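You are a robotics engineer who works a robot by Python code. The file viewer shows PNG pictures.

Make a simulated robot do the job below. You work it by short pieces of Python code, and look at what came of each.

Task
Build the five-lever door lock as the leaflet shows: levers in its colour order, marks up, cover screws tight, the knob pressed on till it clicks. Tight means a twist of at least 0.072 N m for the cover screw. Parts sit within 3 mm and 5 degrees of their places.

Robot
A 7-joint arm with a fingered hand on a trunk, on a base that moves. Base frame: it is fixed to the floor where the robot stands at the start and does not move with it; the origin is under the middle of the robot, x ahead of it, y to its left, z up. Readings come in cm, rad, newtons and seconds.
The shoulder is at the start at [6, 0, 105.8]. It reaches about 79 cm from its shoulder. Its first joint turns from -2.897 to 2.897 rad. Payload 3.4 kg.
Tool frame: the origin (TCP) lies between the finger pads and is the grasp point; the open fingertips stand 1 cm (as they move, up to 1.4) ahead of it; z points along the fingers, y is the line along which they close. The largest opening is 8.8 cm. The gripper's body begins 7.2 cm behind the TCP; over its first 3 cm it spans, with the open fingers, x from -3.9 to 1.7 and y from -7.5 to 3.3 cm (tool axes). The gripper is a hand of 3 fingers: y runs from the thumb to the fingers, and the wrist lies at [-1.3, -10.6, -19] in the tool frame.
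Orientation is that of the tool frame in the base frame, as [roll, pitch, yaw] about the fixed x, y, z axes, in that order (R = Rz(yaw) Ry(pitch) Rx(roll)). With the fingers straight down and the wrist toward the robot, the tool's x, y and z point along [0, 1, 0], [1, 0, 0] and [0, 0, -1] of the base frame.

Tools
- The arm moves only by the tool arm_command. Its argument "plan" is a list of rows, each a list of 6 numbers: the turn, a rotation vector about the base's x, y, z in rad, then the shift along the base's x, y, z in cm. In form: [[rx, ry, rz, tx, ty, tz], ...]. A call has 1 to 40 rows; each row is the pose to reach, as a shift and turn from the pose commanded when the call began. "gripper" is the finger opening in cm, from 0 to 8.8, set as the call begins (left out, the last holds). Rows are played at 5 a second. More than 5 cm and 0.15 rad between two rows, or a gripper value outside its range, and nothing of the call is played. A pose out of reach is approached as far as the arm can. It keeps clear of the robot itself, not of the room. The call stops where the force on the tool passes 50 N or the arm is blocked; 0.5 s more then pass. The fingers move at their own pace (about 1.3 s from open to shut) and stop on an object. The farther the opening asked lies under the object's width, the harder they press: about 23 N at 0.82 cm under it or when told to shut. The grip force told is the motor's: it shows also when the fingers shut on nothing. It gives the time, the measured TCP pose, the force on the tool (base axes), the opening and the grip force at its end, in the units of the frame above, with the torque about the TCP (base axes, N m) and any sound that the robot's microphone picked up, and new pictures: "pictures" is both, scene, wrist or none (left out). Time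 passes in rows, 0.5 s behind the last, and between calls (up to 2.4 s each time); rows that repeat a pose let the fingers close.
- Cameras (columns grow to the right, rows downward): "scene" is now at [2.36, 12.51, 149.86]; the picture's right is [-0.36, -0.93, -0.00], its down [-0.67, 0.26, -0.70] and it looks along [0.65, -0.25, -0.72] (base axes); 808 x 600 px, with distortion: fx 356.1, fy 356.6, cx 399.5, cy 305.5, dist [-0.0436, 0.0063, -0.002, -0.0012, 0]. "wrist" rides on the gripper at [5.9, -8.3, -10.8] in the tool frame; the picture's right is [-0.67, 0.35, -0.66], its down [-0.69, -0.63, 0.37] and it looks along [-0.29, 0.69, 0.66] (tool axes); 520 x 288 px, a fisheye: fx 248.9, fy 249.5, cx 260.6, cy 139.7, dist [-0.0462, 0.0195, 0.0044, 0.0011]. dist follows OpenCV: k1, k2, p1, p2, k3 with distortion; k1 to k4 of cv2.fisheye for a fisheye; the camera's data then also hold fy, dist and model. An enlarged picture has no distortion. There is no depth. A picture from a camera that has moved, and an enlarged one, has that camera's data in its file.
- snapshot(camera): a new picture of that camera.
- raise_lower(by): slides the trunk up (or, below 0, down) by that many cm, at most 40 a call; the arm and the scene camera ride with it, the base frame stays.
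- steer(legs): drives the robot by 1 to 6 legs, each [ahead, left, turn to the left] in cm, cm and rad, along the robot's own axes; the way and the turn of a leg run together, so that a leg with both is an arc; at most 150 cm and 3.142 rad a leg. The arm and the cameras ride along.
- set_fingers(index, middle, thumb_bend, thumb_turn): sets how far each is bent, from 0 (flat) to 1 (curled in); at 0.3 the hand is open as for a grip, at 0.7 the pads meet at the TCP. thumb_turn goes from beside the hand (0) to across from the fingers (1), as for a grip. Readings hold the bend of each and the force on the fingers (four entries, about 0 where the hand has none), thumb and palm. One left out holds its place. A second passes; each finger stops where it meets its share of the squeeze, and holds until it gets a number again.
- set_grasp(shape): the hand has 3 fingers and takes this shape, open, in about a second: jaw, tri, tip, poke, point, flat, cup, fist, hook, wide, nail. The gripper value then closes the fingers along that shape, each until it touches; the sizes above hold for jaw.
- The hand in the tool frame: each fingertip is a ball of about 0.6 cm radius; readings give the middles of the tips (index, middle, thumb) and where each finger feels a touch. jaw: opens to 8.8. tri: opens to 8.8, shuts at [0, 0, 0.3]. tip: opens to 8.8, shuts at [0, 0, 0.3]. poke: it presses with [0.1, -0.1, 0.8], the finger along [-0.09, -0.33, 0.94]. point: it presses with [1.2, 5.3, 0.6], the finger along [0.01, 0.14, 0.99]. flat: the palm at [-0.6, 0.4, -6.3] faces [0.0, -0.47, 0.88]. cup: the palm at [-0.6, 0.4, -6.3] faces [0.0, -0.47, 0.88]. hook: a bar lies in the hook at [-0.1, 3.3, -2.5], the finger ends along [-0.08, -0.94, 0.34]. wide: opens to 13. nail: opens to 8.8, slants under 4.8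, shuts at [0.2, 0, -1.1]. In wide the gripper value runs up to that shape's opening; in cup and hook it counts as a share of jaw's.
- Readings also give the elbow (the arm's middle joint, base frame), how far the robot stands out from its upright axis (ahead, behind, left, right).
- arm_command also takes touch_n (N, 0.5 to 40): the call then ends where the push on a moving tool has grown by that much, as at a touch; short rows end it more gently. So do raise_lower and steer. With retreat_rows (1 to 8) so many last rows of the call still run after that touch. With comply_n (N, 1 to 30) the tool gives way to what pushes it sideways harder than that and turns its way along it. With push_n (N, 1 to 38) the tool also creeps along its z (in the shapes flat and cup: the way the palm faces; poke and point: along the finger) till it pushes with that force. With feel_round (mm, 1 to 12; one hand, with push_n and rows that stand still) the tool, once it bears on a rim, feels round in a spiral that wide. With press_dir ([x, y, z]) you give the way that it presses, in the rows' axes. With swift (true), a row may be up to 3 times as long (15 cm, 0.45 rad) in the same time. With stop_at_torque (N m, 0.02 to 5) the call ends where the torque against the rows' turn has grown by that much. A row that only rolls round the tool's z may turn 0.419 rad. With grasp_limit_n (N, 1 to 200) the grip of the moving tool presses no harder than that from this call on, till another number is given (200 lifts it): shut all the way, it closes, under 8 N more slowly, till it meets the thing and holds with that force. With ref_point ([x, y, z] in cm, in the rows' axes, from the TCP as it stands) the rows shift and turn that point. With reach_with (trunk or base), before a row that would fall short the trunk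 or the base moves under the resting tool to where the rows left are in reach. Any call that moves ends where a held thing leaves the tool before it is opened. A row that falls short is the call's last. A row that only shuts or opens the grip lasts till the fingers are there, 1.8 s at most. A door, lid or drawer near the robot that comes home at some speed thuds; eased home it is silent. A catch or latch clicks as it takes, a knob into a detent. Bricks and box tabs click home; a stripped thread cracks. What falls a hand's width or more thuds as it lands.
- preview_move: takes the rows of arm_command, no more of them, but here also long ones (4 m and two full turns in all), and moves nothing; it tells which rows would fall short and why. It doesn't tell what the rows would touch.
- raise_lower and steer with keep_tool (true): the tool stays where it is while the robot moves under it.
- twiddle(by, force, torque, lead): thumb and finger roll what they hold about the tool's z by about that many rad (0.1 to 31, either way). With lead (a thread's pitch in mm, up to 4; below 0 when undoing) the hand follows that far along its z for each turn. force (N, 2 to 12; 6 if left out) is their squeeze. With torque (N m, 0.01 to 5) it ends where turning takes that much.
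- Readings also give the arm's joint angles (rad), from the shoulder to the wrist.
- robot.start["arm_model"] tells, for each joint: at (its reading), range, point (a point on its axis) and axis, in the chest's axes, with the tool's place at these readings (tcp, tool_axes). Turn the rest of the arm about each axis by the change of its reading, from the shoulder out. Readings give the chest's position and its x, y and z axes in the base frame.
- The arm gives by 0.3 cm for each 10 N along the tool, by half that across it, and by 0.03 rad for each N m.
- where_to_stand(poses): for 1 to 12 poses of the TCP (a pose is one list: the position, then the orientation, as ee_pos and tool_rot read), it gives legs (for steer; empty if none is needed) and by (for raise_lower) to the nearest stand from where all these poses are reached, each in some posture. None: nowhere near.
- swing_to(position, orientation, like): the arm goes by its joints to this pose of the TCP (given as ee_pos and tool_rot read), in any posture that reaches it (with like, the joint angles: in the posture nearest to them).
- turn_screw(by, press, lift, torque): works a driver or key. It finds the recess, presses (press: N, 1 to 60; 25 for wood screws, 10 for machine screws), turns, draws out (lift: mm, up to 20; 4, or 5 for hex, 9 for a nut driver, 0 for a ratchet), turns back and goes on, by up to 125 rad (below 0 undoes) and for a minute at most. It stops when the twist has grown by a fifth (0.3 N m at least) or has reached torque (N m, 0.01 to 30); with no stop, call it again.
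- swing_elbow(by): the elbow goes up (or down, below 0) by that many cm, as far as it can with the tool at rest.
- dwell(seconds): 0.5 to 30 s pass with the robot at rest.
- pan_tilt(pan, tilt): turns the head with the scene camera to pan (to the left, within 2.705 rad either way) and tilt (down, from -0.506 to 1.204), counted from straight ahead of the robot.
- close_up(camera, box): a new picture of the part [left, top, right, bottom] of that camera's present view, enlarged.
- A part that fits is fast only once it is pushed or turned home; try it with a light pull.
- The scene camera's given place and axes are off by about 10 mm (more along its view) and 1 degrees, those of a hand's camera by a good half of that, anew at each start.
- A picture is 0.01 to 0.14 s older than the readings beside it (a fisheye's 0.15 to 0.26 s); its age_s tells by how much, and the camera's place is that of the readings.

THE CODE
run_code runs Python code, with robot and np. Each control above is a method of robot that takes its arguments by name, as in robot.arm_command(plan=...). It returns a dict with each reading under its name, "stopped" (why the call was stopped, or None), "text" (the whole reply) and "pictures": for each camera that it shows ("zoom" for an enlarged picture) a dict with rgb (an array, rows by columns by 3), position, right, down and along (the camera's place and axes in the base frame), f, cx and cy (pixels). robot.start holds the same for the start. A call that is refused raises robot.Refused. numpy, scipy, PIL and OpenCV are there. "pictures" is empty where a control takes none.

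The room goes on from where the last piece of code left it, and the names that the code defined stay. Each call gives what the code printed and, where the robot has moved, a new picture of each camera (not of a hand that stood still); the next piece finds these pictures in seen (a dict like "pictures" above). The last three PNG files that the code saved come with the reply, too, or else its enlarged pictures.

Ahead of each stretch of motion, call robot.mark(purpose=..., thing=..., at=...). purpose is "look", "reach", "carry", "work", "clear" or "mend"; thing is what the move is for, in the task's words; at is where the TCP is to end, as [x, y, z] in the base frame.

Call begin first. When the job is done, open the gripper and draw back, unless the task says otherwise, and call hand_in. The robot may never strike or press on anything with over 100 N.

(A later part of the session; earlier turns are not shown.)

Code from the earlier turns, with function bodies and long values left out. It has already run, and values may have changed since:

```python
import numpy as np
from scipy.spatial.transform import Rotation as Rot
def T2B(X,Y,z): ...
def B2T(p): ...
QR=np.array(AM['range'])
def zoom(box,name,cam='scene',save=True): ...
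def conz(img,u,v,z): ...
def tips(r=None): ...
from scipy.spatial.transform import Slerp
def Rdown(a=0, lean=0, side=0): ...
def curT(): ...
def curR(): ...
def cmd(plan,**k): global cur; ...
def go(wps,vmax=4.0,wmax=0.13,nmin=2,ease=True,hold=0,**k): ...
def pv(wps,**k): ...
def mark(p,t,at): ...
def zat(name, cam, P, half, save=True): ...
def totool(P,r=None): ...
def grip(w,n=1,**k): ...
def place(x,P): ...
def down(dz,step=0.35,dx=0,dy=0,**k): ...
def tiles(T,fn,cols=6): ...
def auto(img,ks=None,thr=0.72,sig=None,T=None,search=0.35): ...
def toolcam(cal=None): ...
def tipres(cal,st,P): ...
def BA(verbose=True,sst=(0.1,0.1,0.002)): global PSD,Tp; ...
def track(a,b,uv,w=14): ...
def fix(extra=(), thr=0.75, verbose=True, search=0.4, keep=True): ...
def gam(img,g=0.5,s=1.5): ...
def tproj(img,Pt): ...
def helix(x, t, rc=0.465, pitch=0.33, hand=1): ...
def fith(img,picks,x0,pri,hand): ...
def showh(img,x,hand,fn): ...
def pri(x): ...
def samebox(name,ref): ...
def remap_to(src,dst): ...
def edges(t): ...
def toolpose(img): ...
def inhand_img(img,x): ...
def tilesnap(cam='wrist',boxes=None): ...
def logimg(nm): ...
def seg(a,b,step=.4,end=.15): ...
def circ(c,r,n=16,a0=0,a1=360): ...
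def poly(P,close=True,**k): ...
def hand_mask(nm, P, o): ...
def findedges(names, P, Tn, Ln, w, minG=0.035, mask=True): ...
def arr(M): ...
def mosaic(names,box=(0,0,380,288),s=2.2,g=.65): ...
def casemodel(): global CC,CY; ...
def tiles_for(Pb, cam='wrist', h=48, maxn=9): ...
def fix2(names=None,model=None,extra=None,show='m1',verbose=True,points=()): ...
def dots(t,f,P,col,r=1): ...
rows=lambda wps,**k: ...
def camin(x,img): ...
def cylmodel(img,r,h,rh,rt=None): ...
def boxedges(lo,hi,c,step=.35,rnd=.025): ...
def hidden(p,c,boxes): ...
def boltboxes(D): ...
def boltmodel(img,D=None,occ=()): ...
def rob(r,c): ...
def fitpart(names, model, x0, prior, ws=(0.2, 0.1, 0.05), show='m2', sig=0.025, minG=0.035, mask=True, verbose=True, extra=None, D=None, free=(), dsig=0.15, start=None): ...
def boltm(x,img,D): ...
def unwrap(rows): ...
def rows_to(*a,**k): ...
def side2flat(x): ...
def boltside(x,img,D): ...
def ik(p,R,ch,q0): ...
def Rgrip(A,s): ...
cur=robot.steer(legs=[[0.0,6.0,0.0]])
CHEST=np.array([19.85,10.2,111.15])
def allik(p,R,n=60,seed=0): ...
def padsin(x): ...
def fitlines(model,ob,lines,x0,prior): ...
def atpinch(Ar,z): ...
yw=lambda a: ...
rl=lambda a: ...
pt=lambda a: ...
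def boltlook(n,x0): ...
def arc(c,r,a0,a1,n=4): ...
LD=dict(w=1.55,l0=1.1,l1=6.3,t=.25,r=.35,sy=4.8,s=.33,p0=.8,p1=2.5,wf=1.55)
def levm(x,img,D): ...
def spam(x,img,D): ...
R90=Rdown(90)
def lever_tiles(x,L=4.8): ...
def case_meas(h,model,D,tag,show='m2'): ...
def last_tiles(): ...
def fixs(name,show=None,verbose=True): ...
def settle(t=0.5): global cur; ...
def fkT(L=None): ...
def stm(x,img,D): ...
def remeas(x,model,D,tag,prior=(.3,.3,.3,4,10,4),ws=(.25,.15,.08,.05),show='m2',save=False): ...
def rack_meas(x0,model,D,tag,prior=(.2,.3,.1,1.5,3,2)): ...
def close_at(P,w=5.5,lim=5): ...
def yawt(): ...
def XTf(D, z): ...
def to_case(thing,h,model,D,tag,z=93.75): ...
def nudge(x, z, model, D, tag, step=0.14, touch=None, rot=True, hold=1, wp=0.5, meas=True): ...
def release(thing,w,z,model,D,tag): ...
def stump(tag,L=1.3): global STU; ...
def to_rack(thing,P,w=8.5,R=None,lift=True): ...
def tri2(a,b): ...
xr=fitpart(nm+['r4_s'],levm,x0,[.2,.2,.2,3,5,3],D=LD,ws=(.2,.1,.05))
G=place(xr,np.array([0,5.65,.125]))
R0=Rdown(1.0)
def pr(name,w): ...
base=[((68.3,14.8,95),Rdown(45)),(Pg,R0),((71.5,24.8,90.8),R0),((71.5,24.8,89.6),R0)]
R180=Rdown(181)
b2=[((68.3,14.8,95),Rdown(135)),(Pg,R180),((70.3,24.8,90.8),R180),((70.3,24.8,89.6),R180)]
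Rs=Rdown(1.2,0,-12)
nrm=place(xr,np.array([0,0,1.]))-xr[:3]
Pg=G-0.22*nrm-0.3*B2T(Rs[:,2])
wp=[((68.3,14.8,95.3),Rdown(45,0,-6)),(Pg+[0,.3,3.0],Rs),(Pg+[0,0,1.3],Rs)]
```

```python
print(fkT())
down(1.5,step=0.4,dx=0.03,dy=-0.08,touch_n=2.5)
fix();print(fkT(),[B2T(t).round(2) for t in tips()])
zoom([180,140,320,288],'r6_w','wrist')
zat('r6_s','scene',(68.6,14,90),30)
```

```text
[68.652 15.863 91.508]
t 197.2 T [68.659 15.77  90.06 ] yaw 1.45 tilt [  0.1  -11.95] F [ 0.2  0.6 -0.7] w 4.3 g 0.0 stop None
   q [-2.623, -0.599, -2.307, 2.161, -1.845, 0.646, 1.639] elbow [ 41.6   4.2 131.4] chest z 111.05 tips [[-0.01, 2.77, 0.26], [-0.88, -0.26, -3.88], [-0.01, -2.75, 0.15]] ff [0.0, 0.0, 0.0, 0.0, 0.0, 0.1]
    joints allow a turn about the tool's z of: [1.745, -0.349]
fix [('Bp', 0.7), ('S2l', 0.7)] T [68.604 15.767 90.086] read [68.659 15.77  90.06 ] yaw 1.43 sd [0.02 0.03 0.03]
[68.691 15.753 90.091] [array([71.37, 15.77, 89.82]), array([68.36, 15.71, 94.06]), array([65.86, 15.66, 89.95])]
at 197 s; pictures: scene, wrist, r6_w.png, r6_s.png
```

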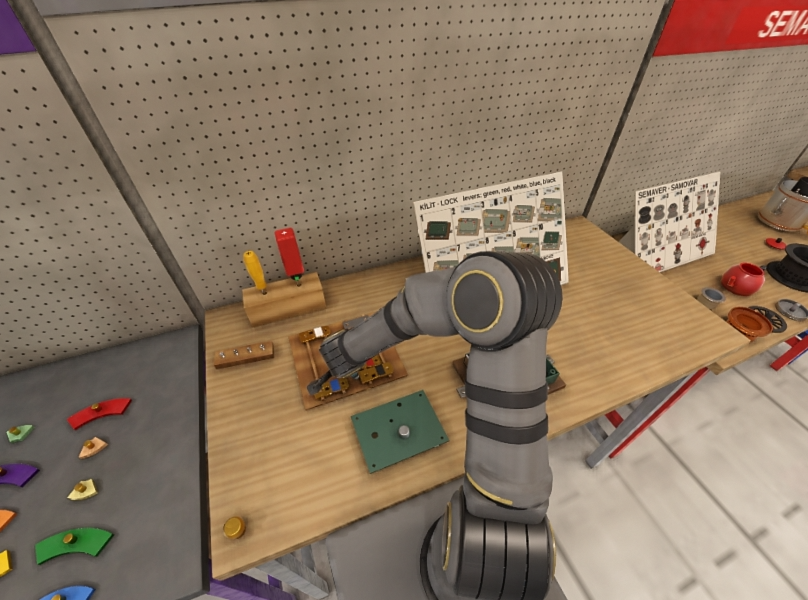

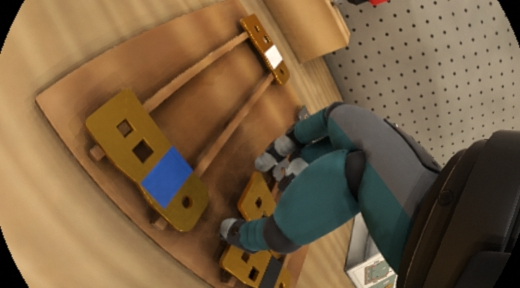

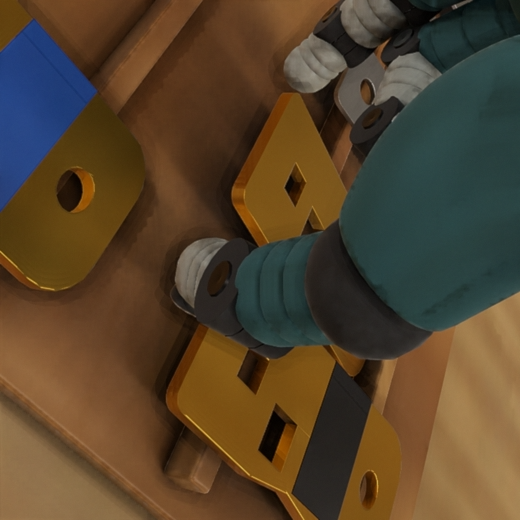

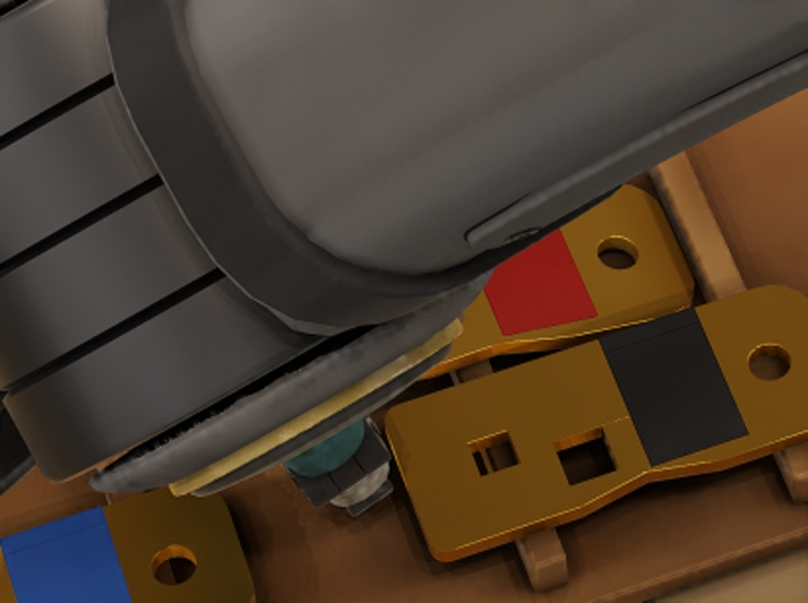

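```python
grip(2.0,n=5,grasp_limit_n=5)
fix();print(fkT(),[B2T(t).round(2) for t in tips()])
zoom([200,140,320,260],'r7_w','wrist')
zat('r7_s','scene',(68.6,14,90),30)
```

```text
t 199.7 T [68.651 15.758 90.03 ] yaw 1.45 tilt [  0.1  -11.95] F [-0.3  0.4  0.1] w 2.0 g 1.3 stop None
   q [-2.621, -0.599, -2.306, 2.162, -1.847, 0.646, 1.639] elbow [ 41.6   4.2 131.4] chest z 111.05 tips [[-0.08, 1.35, 0.32], [-0.75, -0.32, -4.47], [0.15, -1.41, 0.13]] ff [2.1, 0.0, 0.0, 0.1, 1.4, 0.1]
    mean force: [-0.06, 0.03, 0.0] | touch: [[-0.05, 1.81, -1.26], -, [-0.12, -1.4, -0.85]] | joints allow a turn about the tool's z of: [1.745, -0.349]
fix [('Bp', 0.3), ('S2l', 0.1)] T [68.587 15.795 90.009] read [68.651 15.758 90.03 ] yaw 1.47 sd [0.02 0.03 0.03]
[68.683 15.717 90.092] [array([69.94, 15.68, 89.71]), array([68.28, 15.99, 94.54]), array([67.17, 15.88, 89.86])]
at 200 s; pictures: scene, wrist, r7_w.png, r7_s.png
```

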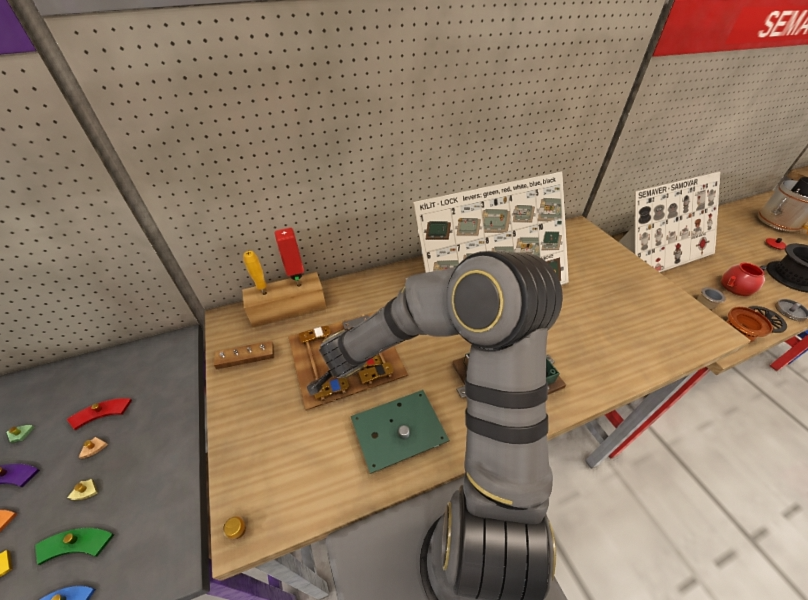

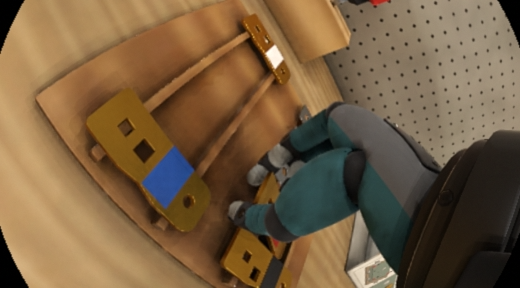

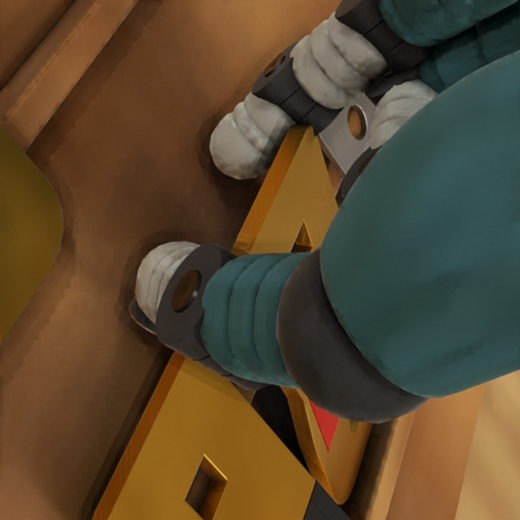

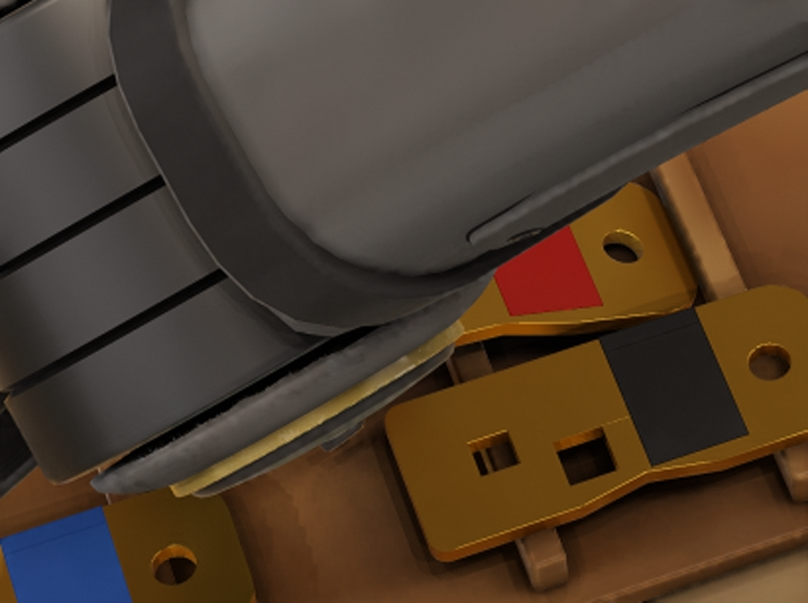

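```python
zoom([190,140,338,288],'r7_w2','wrist')
x0=np.array([68.75,10.12,88.95,21,-5,1.2])
nm=['r7_w','r7_w2']
for pit in(18,21,24):
    st=x0.copy();st[3]=pit;st[2]=88.57+1.1*np.sin(np.radians(pit))
    y=fitpart(nm+['r7_s'],levm,st,[.2,.2,.15,4,8,3],D=LD,ws=(.25,.15,.08,.05),show='m2')
    for p in[(-1.535,6.3,0),(1.535,6.3,0)]: print(place(y,np.array(p)).round(2),totool(T2B(*place(y,np.array(p)))).round(2))
```

```text
part [68.805 10.092 88.845 17.607 -1.693  2.43 ] sd [0.03 0.01 0.04 0.25 0.6  0.26] n 56 inl 52 rms 0.016 {}
[66.96 16.02 90.7 ] [ 0.12 -1.62 -0.73]
[70.03 16.15 90.79] [ 0.15  1.45 -0.84]
part [68.816 10.138 88.83  20.797 -1.088  2.074] sd [0.03 0.01 0.04 0.23 0.46 0.24] n 61 inl 55 rms 0.017 {}
[67.03 15.97 91.04] [-0.01 -1.56 -1.04]
[70.09 16.08 91.1 ] [ 0.01  1.51 -1.12]
part [68.68  10.189 89.073 24.546 -5.213  0.251] sd [0.04 0.01 0.05 0.23 0.75 0.44] n 48 inl 46 rms 0.017 {}
[66.89 15.91 91.54] [-0.16 -1.7  -1.52]
[69.95 15.93 91.82] [-0.28  1.35 -1.8 ]
at 200 s; pictures: r7_w2.png, m2.png
```

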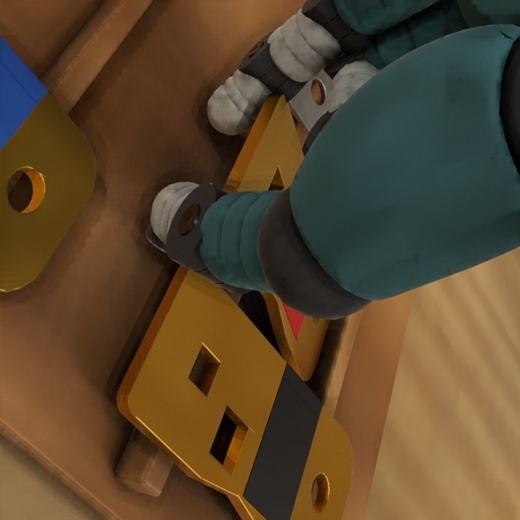

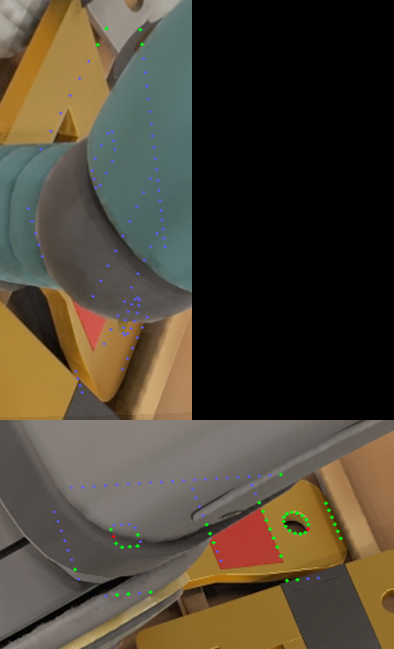

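```python
plan=[[0,0,0]+[float(v) for v in T2B(*d)] for d in[(0.15,-0.12,0.03),(0.35,-0.35,0.06),(0.55,-0.65,0.08),(0.7,-0.95,0.06),(0.75,-1.2,0.0),(0.75,-1.2,0.0)]]
cmd(plan,touch_n=5)
fix();print(fkT(),[B2T(t).round(2) for t in tips()])
zoom([190,140,338,288],'r8_w','wrist')
zat('r8_s','scene',(68.6,13,90),30)
```

```text
t 201.3 T [69.479 14.559 89.99 ] yaw 1.51 tilt [ -0.01 -11.95] F [0.  0.4 0.4] w 1.84 g 0.5 stop None
   q [-2.475, -0.702, -2.173, 2.142, -1.887, 0.721, 1.557] elbow [ 41.9   1.1 129.7] chest z 111.02 tips [[-0.06, 1.39, 0.29], [-0.69, -0.41, -3.94], [0.0, -1.59, 0.19]] ff [0.0, 0.0, 0.0, 0.0, 0.4, 0.1]
    touch: [-, -, [-0.18, -1.48, -0.81]] | joints allow a turn about the tool's z of: [1.745, -0.349]
fix [('Wp', 0.2)] T [69.467 14.623 89.989] read [69.479 14.559 89.99 ] yaw 1.56 sd [0.06 0.04 0.04]
[69.381 14.641 90.053] [array([70.86, 14.54, 89.71]), array([69.07, 14.76, 93.99]), array([67.88, 14.54, 89.81])]
at 201 s; pictures: scene, wrist, r8_w.png, r8_s.png
```

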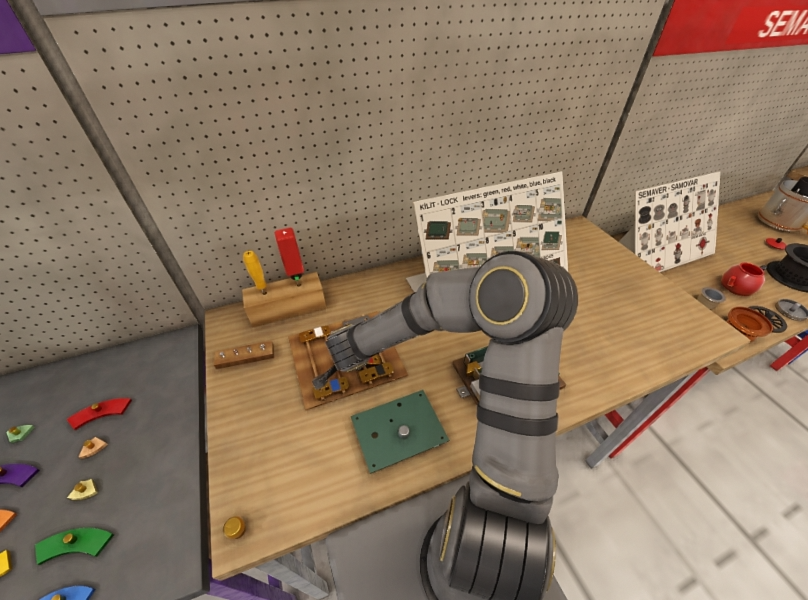

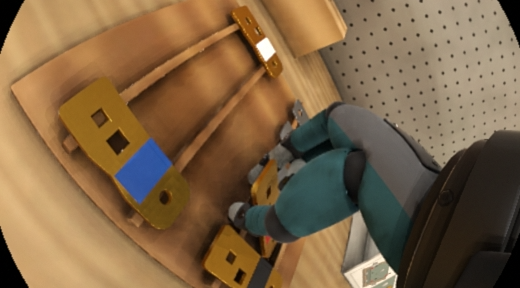

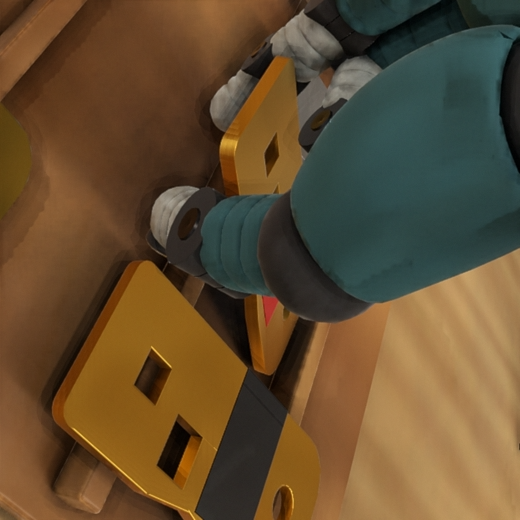

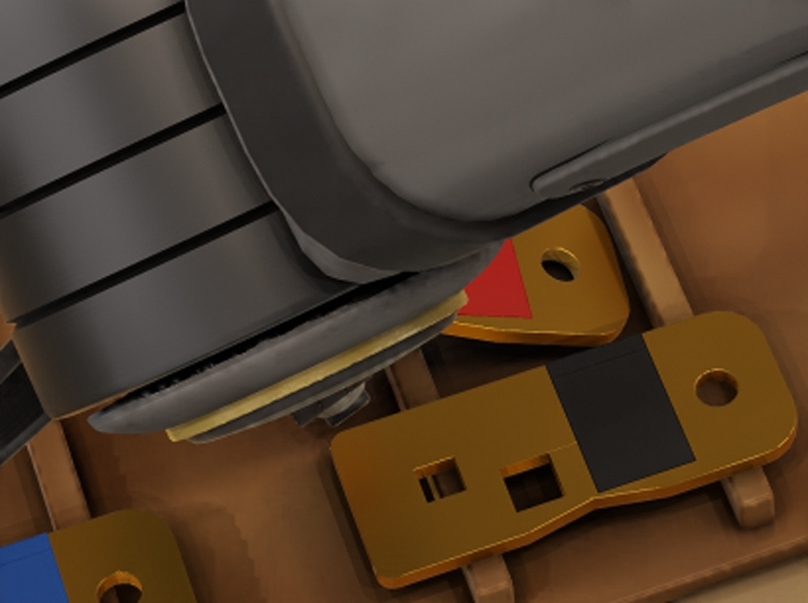

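```python
grip(1.0,n=4,grasp_limit_n=3)
zoom([190,120,358,288],'r9_w','wrist')
zat('r9_s','scene',(68.6,13,90),30)
```

```text
t 202.3 T [69.471 14.547 89.99 ] yaw 1.39 tilt [  0.09 -12.06] F [0.1 0.2 0.5] w 1.75 g 3.1 stop None
   q [-2.475, -0.702, -2.173, 2.142, -1.887, 0.721, 1.557] elbow [ 41.9   1.1 129.7] chest z 111.02 tips [[0.04, 1.2, 0.25], [-0.66, -0.28, -4.39], [-0.03, -1.19, 0.2]] ff [1.6, 0.0, 0.1, 0.0, 1.3, 0.0]
    mean force: [-0.18, 0.31, 0.01] | touch: [[0.08, 1.69, -1.57], -, [-0.25, -1.47, -1.31]] | joints allow a turn about the tool's z of: [1.745, -0.349]
at 202 s; pictures: scene, wrist, r9_w.png, r9_s.png
```

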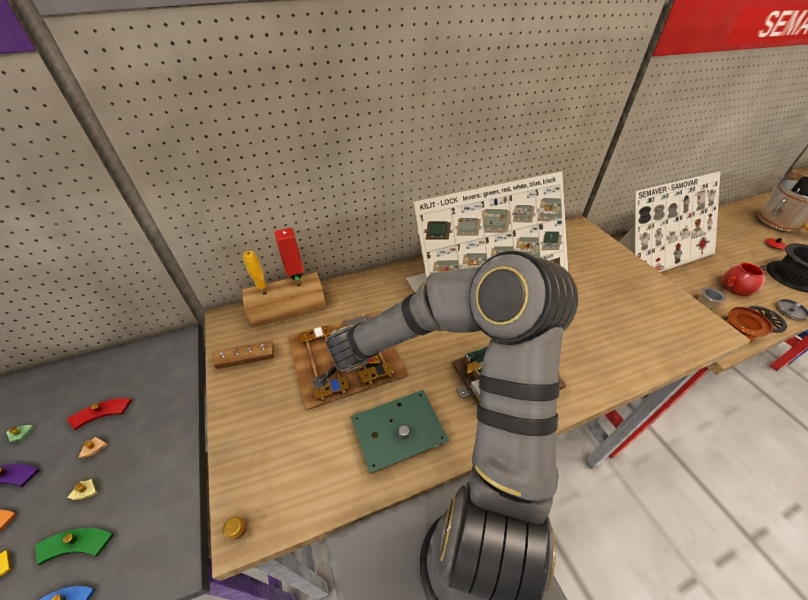

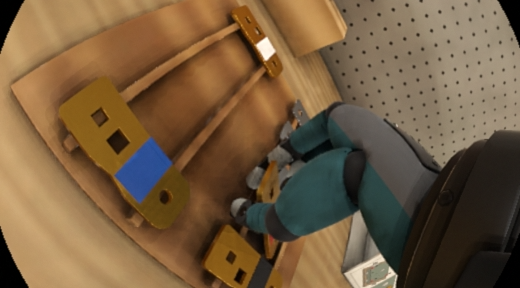

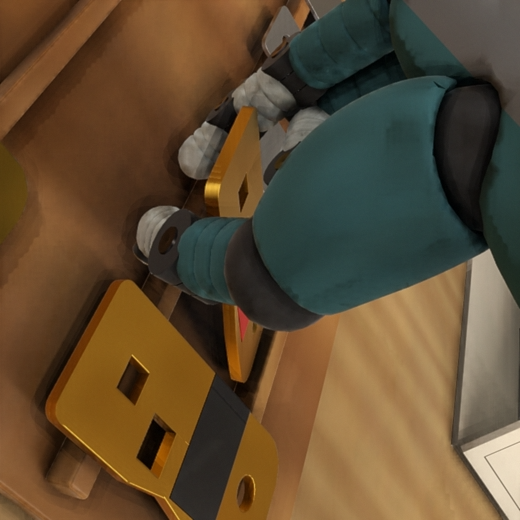

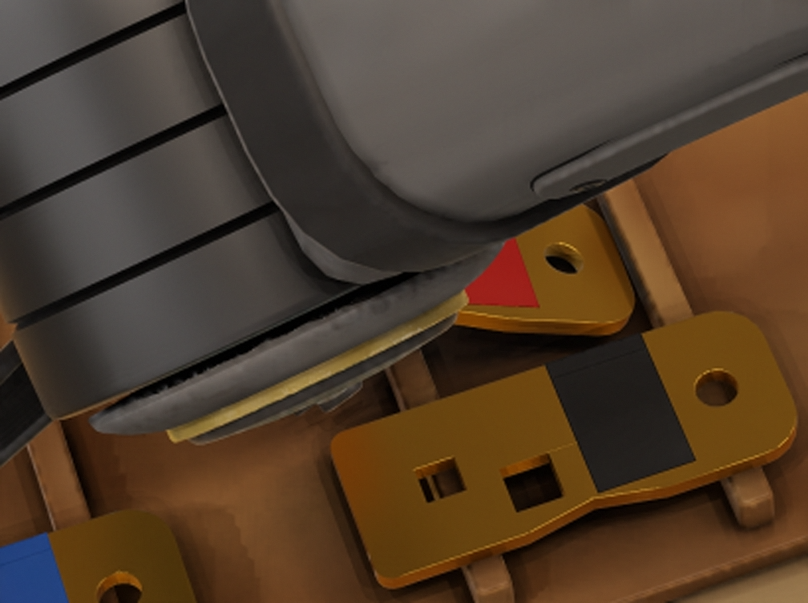

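```python
mark('mend','red lever',(70.5,23.4,90.45))
go([((69.7,16.2,90.45),None),((69.9,20,90.5),None),((70.5,23.4,90.45),None)],vmax=1.0,hold=1,touch_n=6) if False else go([((69.7,16.2,90.45),None),((69.9,20,90.5),None),((70.5,23.4,90.45),None)],vmax=1.0,hold=1)
fix()
zoom([190,120,358,288],'r10_w','wrist')
zat('r10_s','scene',(70,20,90),36)
```

```text
t 205.2 T [70.438 23.501 90.34 ] yaw 1.39 tilt [  0.09 -12.06] F [-1.  -0.4 -0.6] w 1.59 g 3.0 stop None
   q [-2.646, -0.951, -2.016, 1.976, -1.871, 1.04, 1.52] elbow [ 46.8   2.5 125.1] chest z 110.96 tips [[0.06, 1.1, 0.37], [-0.61, -0.37, -4.5], [0.05, -1.25, 0.04]] ff [2.0, 0.1, 0.0, 0.1, 2.0, 0.0]
    touch: [[-0.03, 1.7, -1.83], -, [-0.01, -1.46, -1.48]] | joints allow a turn about the tool's z of: [0.873, -2.269]
fix [('S2l', 0.2)] T [70.309 23.444 90.412] read [70.438 23.501 90.34 ] yaw 1.42 sd [0.04 0.06 0.04]
at 205 s; pictures: scene, wrist, r10_w.png, r10_s.png
```

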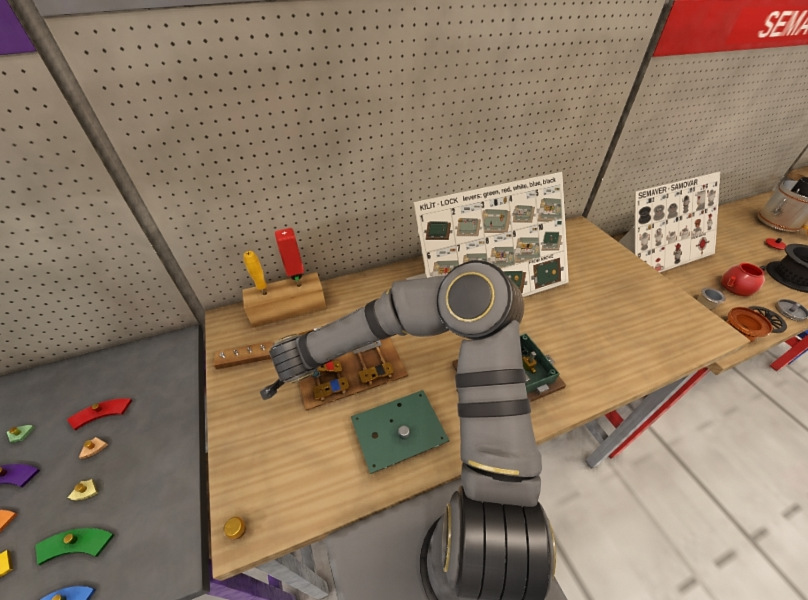

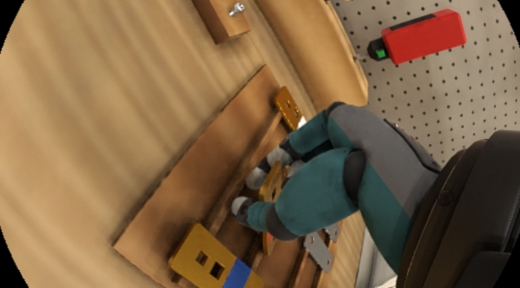

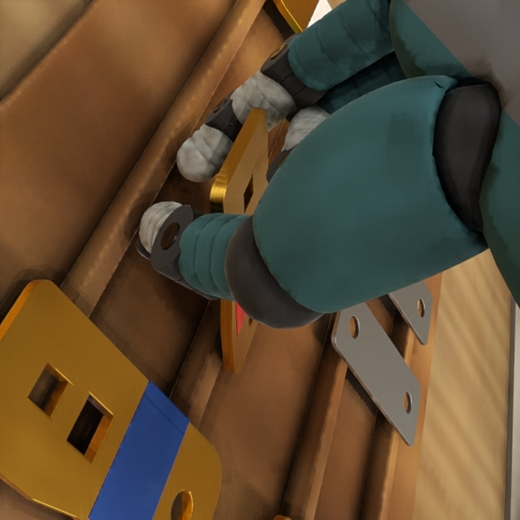

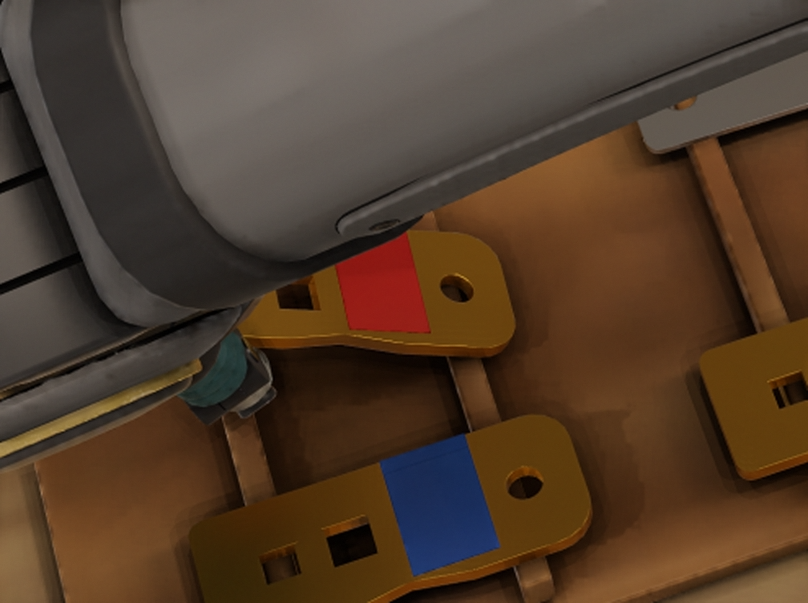

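```python
for z in(89.3,89.5,89.7,89.9): print(z,B2T(conz('r10_s',457,288,z)).round(2))
for pit in(22,26,30):
    st=np.array([70.3,18.95,89.35,pit,0,1])
    y=fitpart(['r10_s'],levm,st,[.2,.3,.15,4,6,3],D=LD,ws=(.3,.2,.1,.05),show='m2')
    for p in[(0,-1.1,0),(0,6.3,0)]: print(place(y,np.array(p)).round(2),totool(T2B(*place(y,np.array(p)))).round(2))
```

```text
89.3 [70.32 18.9  89.3 ]
89.5 [70.17 18.91 89.5 ]
89.7 [70.03 18.92 89.7 ]
89.9 [69.88 18.93 89.9 ]
part [70.199 19.03  89.218 25.94  -0.431  0.878] sd [0.09 0.01 0.13 0.37 0.49 0.37] n 59 inl 49 rms 0.020 {}
[70.22 18.04 88.74] [-4.93 -0.21  2.78]
[70.09 24.69 91.97] [ 0.9  -0.19 -1.79]
part [70.132 19.038 89.305 27.525  2.009 -3.259] sd [0.09 0.01 0.12 0.33 0.4  0.33] n 62 inl 59 rms 0.013 {}
[70.06 18.07 88.8 ] [-4.91 -0.37  2.71]
[70.55 24.61 92.21] [ 0.75  0.26 -2.01]
part [70.111 19.041 89.34  27.669  1.723 -3.465] sd [0.09 0.01 0.12 0.34 0.39 0.32] n 62 inl 61 rms 0.013 {}
[70.04 18.07 88.83] [-4.91 -0.39  2.68]
[70.54 24.61 92.26] [ 0.74  0.25 -2.05]
at 205 s; pictures: m2.png
```

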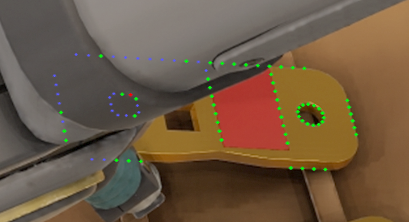

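```python
grip(2.7,n=1)
grip(4.2,n=1)
fix()
zoom([190,120,358,288],'r11_w','wrist')
zat('r11_s','scene',(70,20,90),36)
```

```text
t 206.4 T [70.448 23.503 90.35 ] yaw 1.39 tilt [  0.09 -12.06] F [-0.4  0.   0.3] w 2.42 g 0.1 stop None
   q [-2.644, -0.953, -2.014, 1.976, -1.873, 1.04, 1.52] elbow [ 46.8   2.5 125.1] chest z 110.96 tips [[0.11, 1.5, 0.34], [-0.61, -0.37, -4.5], [-0.03, -1.67, 0.22]] ff [0.1, 0.0, 0.1, 0.1, 0.1, 0.0]
    mean force: [0.23, 0.0, -0.26] | joints allow a turn about the tool's z of: [0.873, -2.269]
t 207.4 T [70.45  23.494 90.35 ] yaw 1.39 tilt [  0.09 -12.06] F [-0.5  0.6  0.2] w 4.01 g 0.0 stop None
   q [-2.644, -0.951, -2.014, 1.976, -1.873, 1.04, 1.52] elbow [ 46.8   2.5 125.1] chest z 110.96 tips [[0.02, 2.61, 0.42], [-0.69, -0.42, -4.0], [0.04, -2.82, 0.32]] ff [0.0, 0.1, 0.0, 0.0, 0.0, 0.1]
    mean force: [-0.04, 0.19, -0.19] | joints allow a turn about the tool's z of: [0.873, -2.269]
fix [] T [70.39  23.479 90.432] read [70.45  23.494 90.35 ] yaw 1.47 sd [0.07 0.06 0.07]
at 207 s; pictures: scene, wrist, r11_w.png, r11_s.png
```

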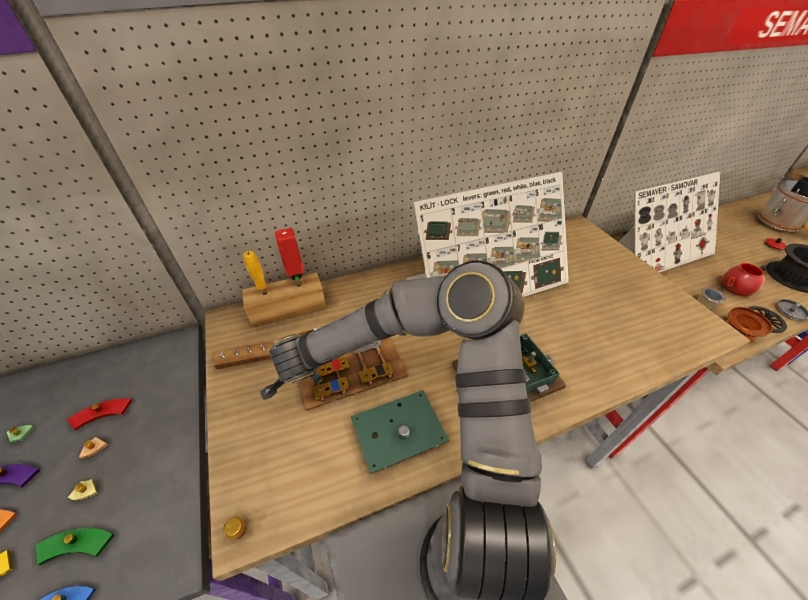

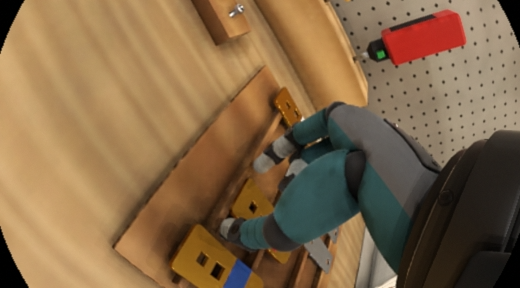

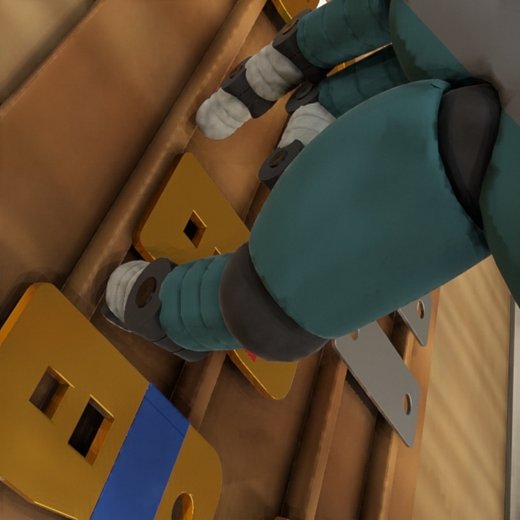

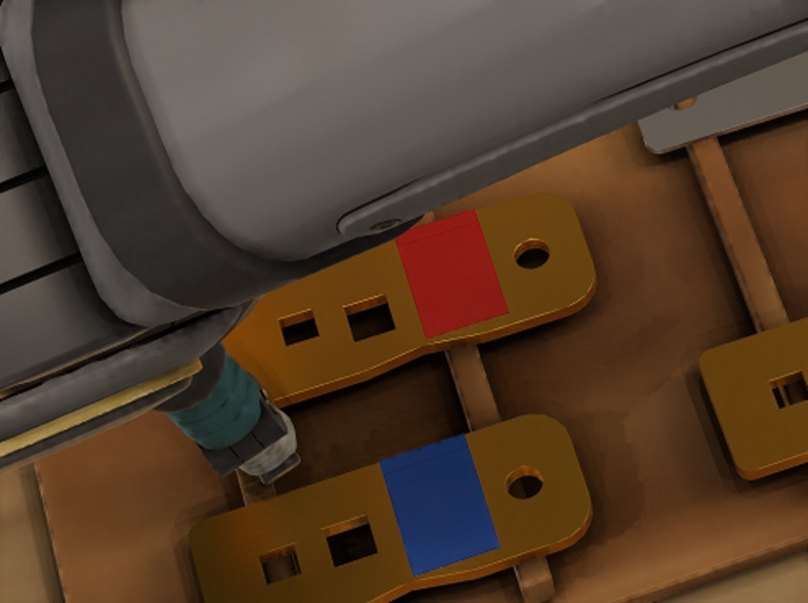

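```python
print(tri2(('r11_s',299,327),('r11_w',194,230)))
for z in(89.3,89.58,89.9): print(z,B2T(conz('r11_s',532,254,z)).round(2),B2T(conz('r11_s',299,327,z)).round(2))
for pit,z in((0,89.33),(-9,89.65)):
    st=np.array([70.2,17.2,z,pit,0,-1])
    y=fitpart(['r11_s','r11_w'],levm,st,[.3,.3,.2,4,3,3],D=LD,ws=(.3,.2,.1,.05),show='m2' if pit else 'm1')
    for p in[(0,-1.1,0),(0,6.3,0)]: print(place(y,np.array(p)).round(2))
zoom([215,165,285,235],'r11_w2','wrist')
```

```text
(array([70.406, 22.097, 89.535]), np.float64(0.008152101082170935))
89.3 [70.55 17.28 89.3 ] [70.57 22.1  89.3 ]
89.58 [70.35 17.3  89.58] [70.37 22.1  89.58]
89.9 [70.12 17.33 89.9 ] [70.14 22.1  89.9 ]
part [70.222 17.321 89.491  0.297  0.501  0.047] sd [0.04 0.   0.05 0.46 0.38 0.33] n 103 inl 99 rms 0.015 {}
[70.22 16.22 89.49]
[70.22 23.62 89.52]
part [70.356 17.295 89.318 -4.534  0.024 -0.761] sd [0.04 0.01 0.05 0.53 0.47 0.37] n 83 inl 76 rms 0.012 {}
[70.34 16.2  89.4 ]
[70.44 23.58 88.82]
at 207 s; pictures: m1.png, m2.png, r11_w2.png
```

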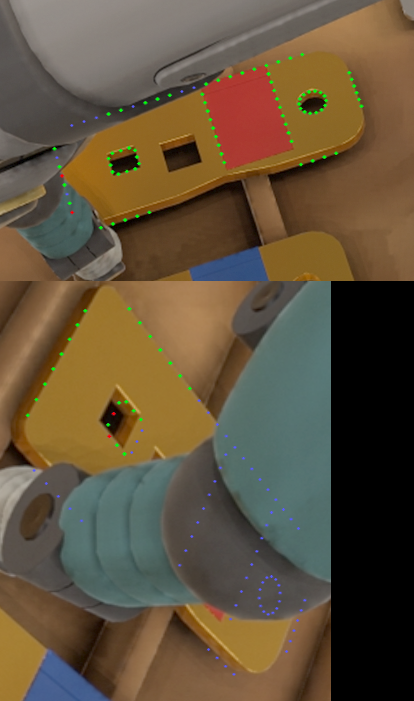

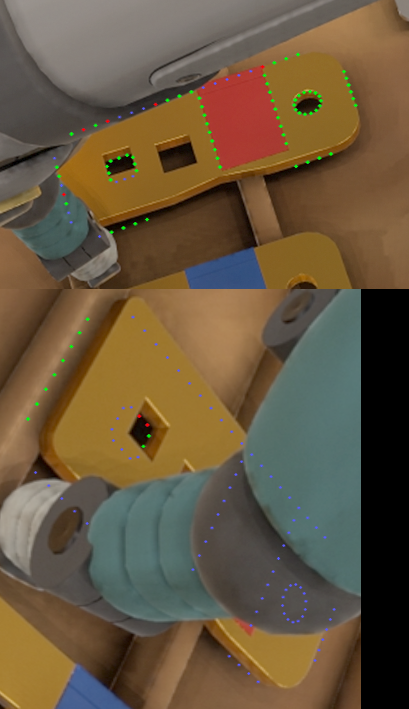

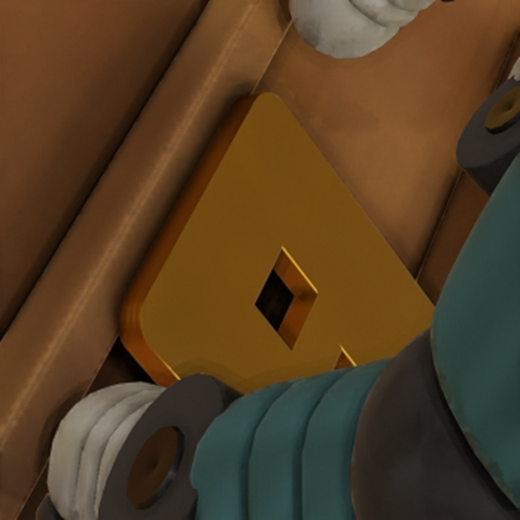

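```python
Pr=np.array([70.37,20.25,89.62])
w2=[((70.6,22.5,94),Rdown(45,0,-6)),(Pr+[0,0,3.4],R90),(Pr+[0,0,1.2],R90)]
pr('x',[((70.4,23.5,92),curR())]+w2+[(Pr,R90),((60,0,97),R90),((52.4,-13.9,92.4),R90)])
mark('mend','red lever',Pr)
go([(curT()+[0,0,1.8],None)],vmax=1.6)
pv(w2)
go(w2,gripper=8.7,hold=1)
fix();print(fkT(),[B2T(t).round(2) for t in tips()])
x0=np.array([70.37,17.3,89.33,0,0,0])
zat('r12_s','scene',(70.3,20,90),32)
xr=fitpart(lever_tiles(x0)+['r12_s'],levm,x0,[.2,.2,.1,2,2,3],D=LD)
```

```text
x every row is in reach
t 208.4 T [70.384 23.426 92.2  ] yaw 1.34 tilt [  0.13 -12.06] F [ 0.5  0.5 -0.4] w 4.02 g 0.0 stop None
   q [-2.618, -0.916, -1.972, 1.979, -1.82, 1.047, 1.48] elbow [ 46.3   2.1 125.9] chest z 110.96 tips [[0.02, 2.61, 0.42], [-0.69, -0.42, -4.0], [0.04, -2.82, 0.32]] ff [0.1, 0.0, 0.0, 0.0, 0.0, 0.0]
    joints allow a turn about the tool's z of: [0.873, -2.269]
16 every row is in reach
fingertips at the last pose, as now bent (base frame): [[73.8, 5.5, 90.4], [73.8, 2.4, 94.8], [72.6, 0.3, 90.5]]
t 212.2 T [70.424 20.307 90.9  ] yaw 89.97 tilt [ 0.06 -0.09] F [ 1.  -0.4  1.1] w 7.75 g 0.0 stop None
   q [-2.328, -1.311, -1.85, 1.548, -0.681, 0.972, -1.182] elbow [ 45.6  -6.  116.9] chest z 111.21 tips [[0.04, 4.88, 0.18], [-0.69, -0.42, -4.0], [0.07, -5.04, 0.04]] ff [0.1, 0.0, 0.0, 0.0, 0.0, 0.0]
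    joints allow a turn about the tool's z of: [1.047, -1.047]
fix [('cBL', 0.9), ('cbig', 0.1), ('Wp', 0.2), ('Bp', 0.9)] T [70.434 20.285 90.825] read [70.424 20.307 90.9  ] yaw 89.99 sd [0.02 0.02 0.01]
[70.437 20.25  90.758] [array([70.4 , 25.16, 90.64]), array([71.12, 19.87, 94.83]), array([70.36, 15.24, 90.79])]
part [70.561 17.282 89.027  1.53  -0.459  1.066] sd [0.01 0.   0.02 0.21 0.29 0.16] n 164 inl 154 rms 0.018 {}
at 214 s; pictures: scene, wrist, r12_s.png, m2.png
```

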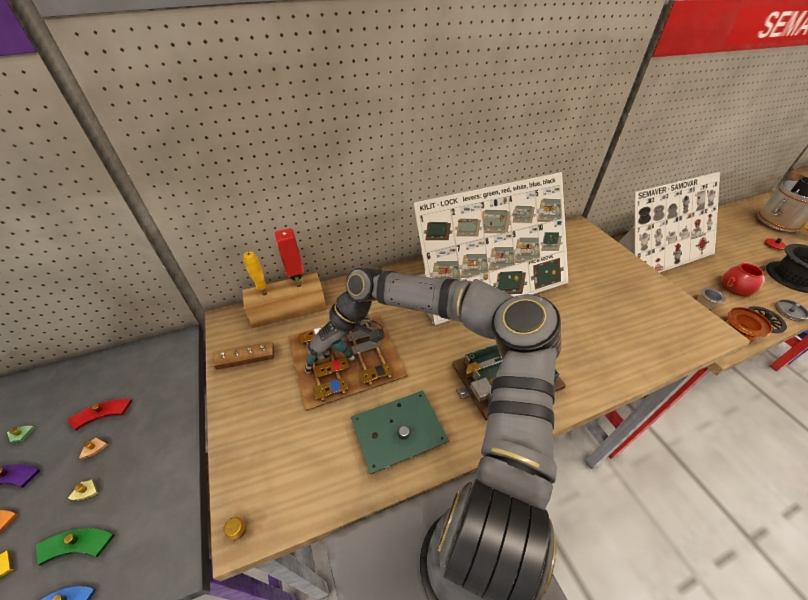

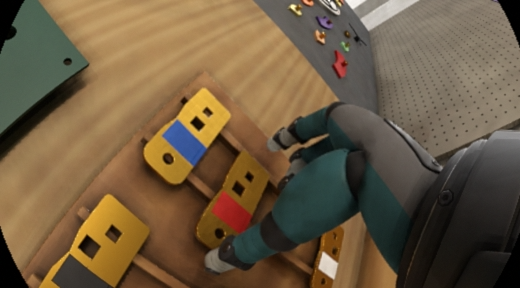

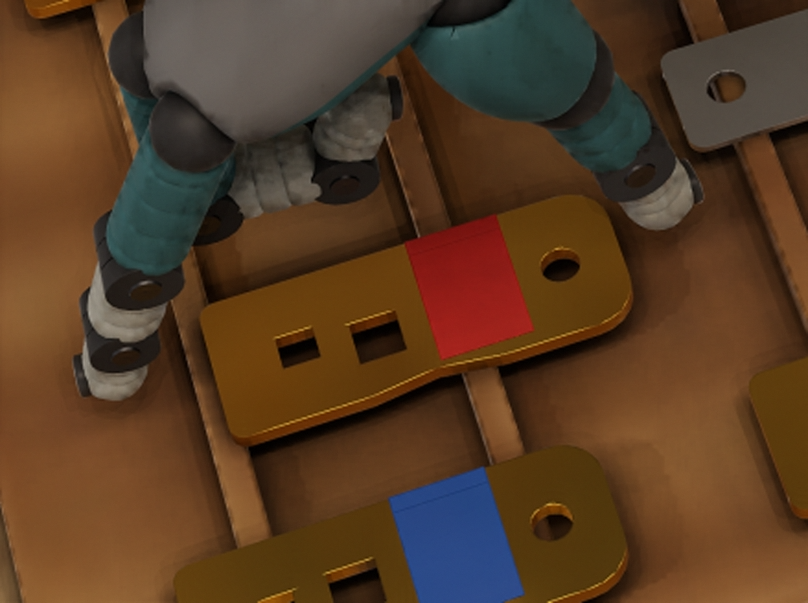

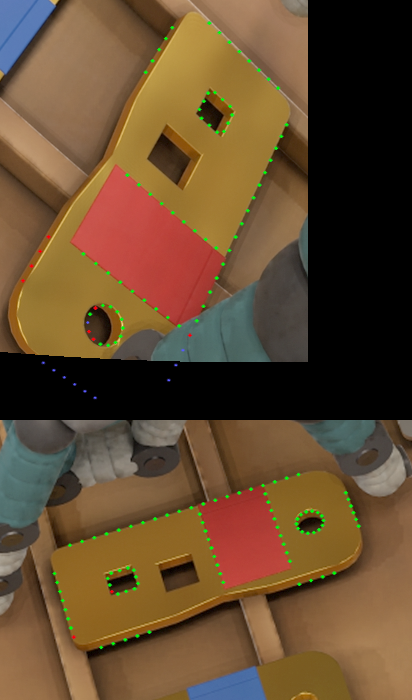

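```python
xr=fitpart(last_tiles()[-3:]+['r12_s'],levm,[70.35,17.3,89.35,0,0,0],[.15,.15,.02,.3,.3,3],D=LD,ws=(.15,.08,.05),show=None)
dx=xr[0]+0.03-np.radians(xr[5])*2.6-curT()[0];print(dx)
plan=[[0,0,0]+[float(v) for v in T2B(*d)] for d in[(dx*.5,0,-.4),(dx,0,-.8),(dx,0.05,-1.1),(dx,0.3,-1.2),(dx,0.6,-1.2),(dx,0.9,-1.2),(dx,1.2,-1.2),(dx,1.2,-1.2)]]
cmd(plan,touch_n=4)
fix();print(fkT(),[B2T(t).round(2) for t in tips()])
x0=np.array([70.35,18.2,89.35,0,0,0])
zat('r13_s','scene',(70.3,21,90),32)
xr=fitpart(lever_tiles(x0)+['r13_s'],levm,x0,[.2,.3,.02,.3,.3,3],D=LD,ws=(.3,.2,.1,.05))
```

```text
part [70.373 17.292 89.306 -0.647 -0.103 -0.446] sd [0.01 0.   0.01 0.16 0.21 0.13] n 142 inl 140 rms 0.012 {}
-0.011206160128466536
t 218.1 T [70.421 21.418 89.68 ] yaw 89.97 tilt [ 0.06 -0.09] F [-0.   0.2  0.1] w 7.75 g 0.0 stop None
   q [-2.393, -1.239, -1.96, 1.546, -0.553, 0.895, -1.246] elbow [ 46.3  -4.5 118.5] chest z 111.06 tips [[0.04, 4.88, 0.18], [-0.69, -0.42, -4.0], [0.07, -5.04, 0.04]] ff [0.0, 0.0, 0.0, 0.0, 0.3, 0.0]
    joints allow a turn about the tool's z of: [1.047, -1.047]
fix [('cBL', 0.4), ('Bp', 0.3)] T [70.426 21.398 89.619] read [70.421 21.418 89.68 ] yaw 89.87 sd [0.02 0.02 0.02]
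[70.401 21.424 89.659] [array([70.4 , 26.28, 89.43]), array([71.12, 20.99, 93.62]), array([70.34, 16.36, 89.59])]
part [70.389 18.239 89.273 -0.871 -0.233 -0.542] sd [0.01 0.   0.01 0.16 0.21 0.14] n 139 inl 133 rms 0.013 {}
at 220 s; pictures: scene, wrist, r13_s.png, m2.png
```

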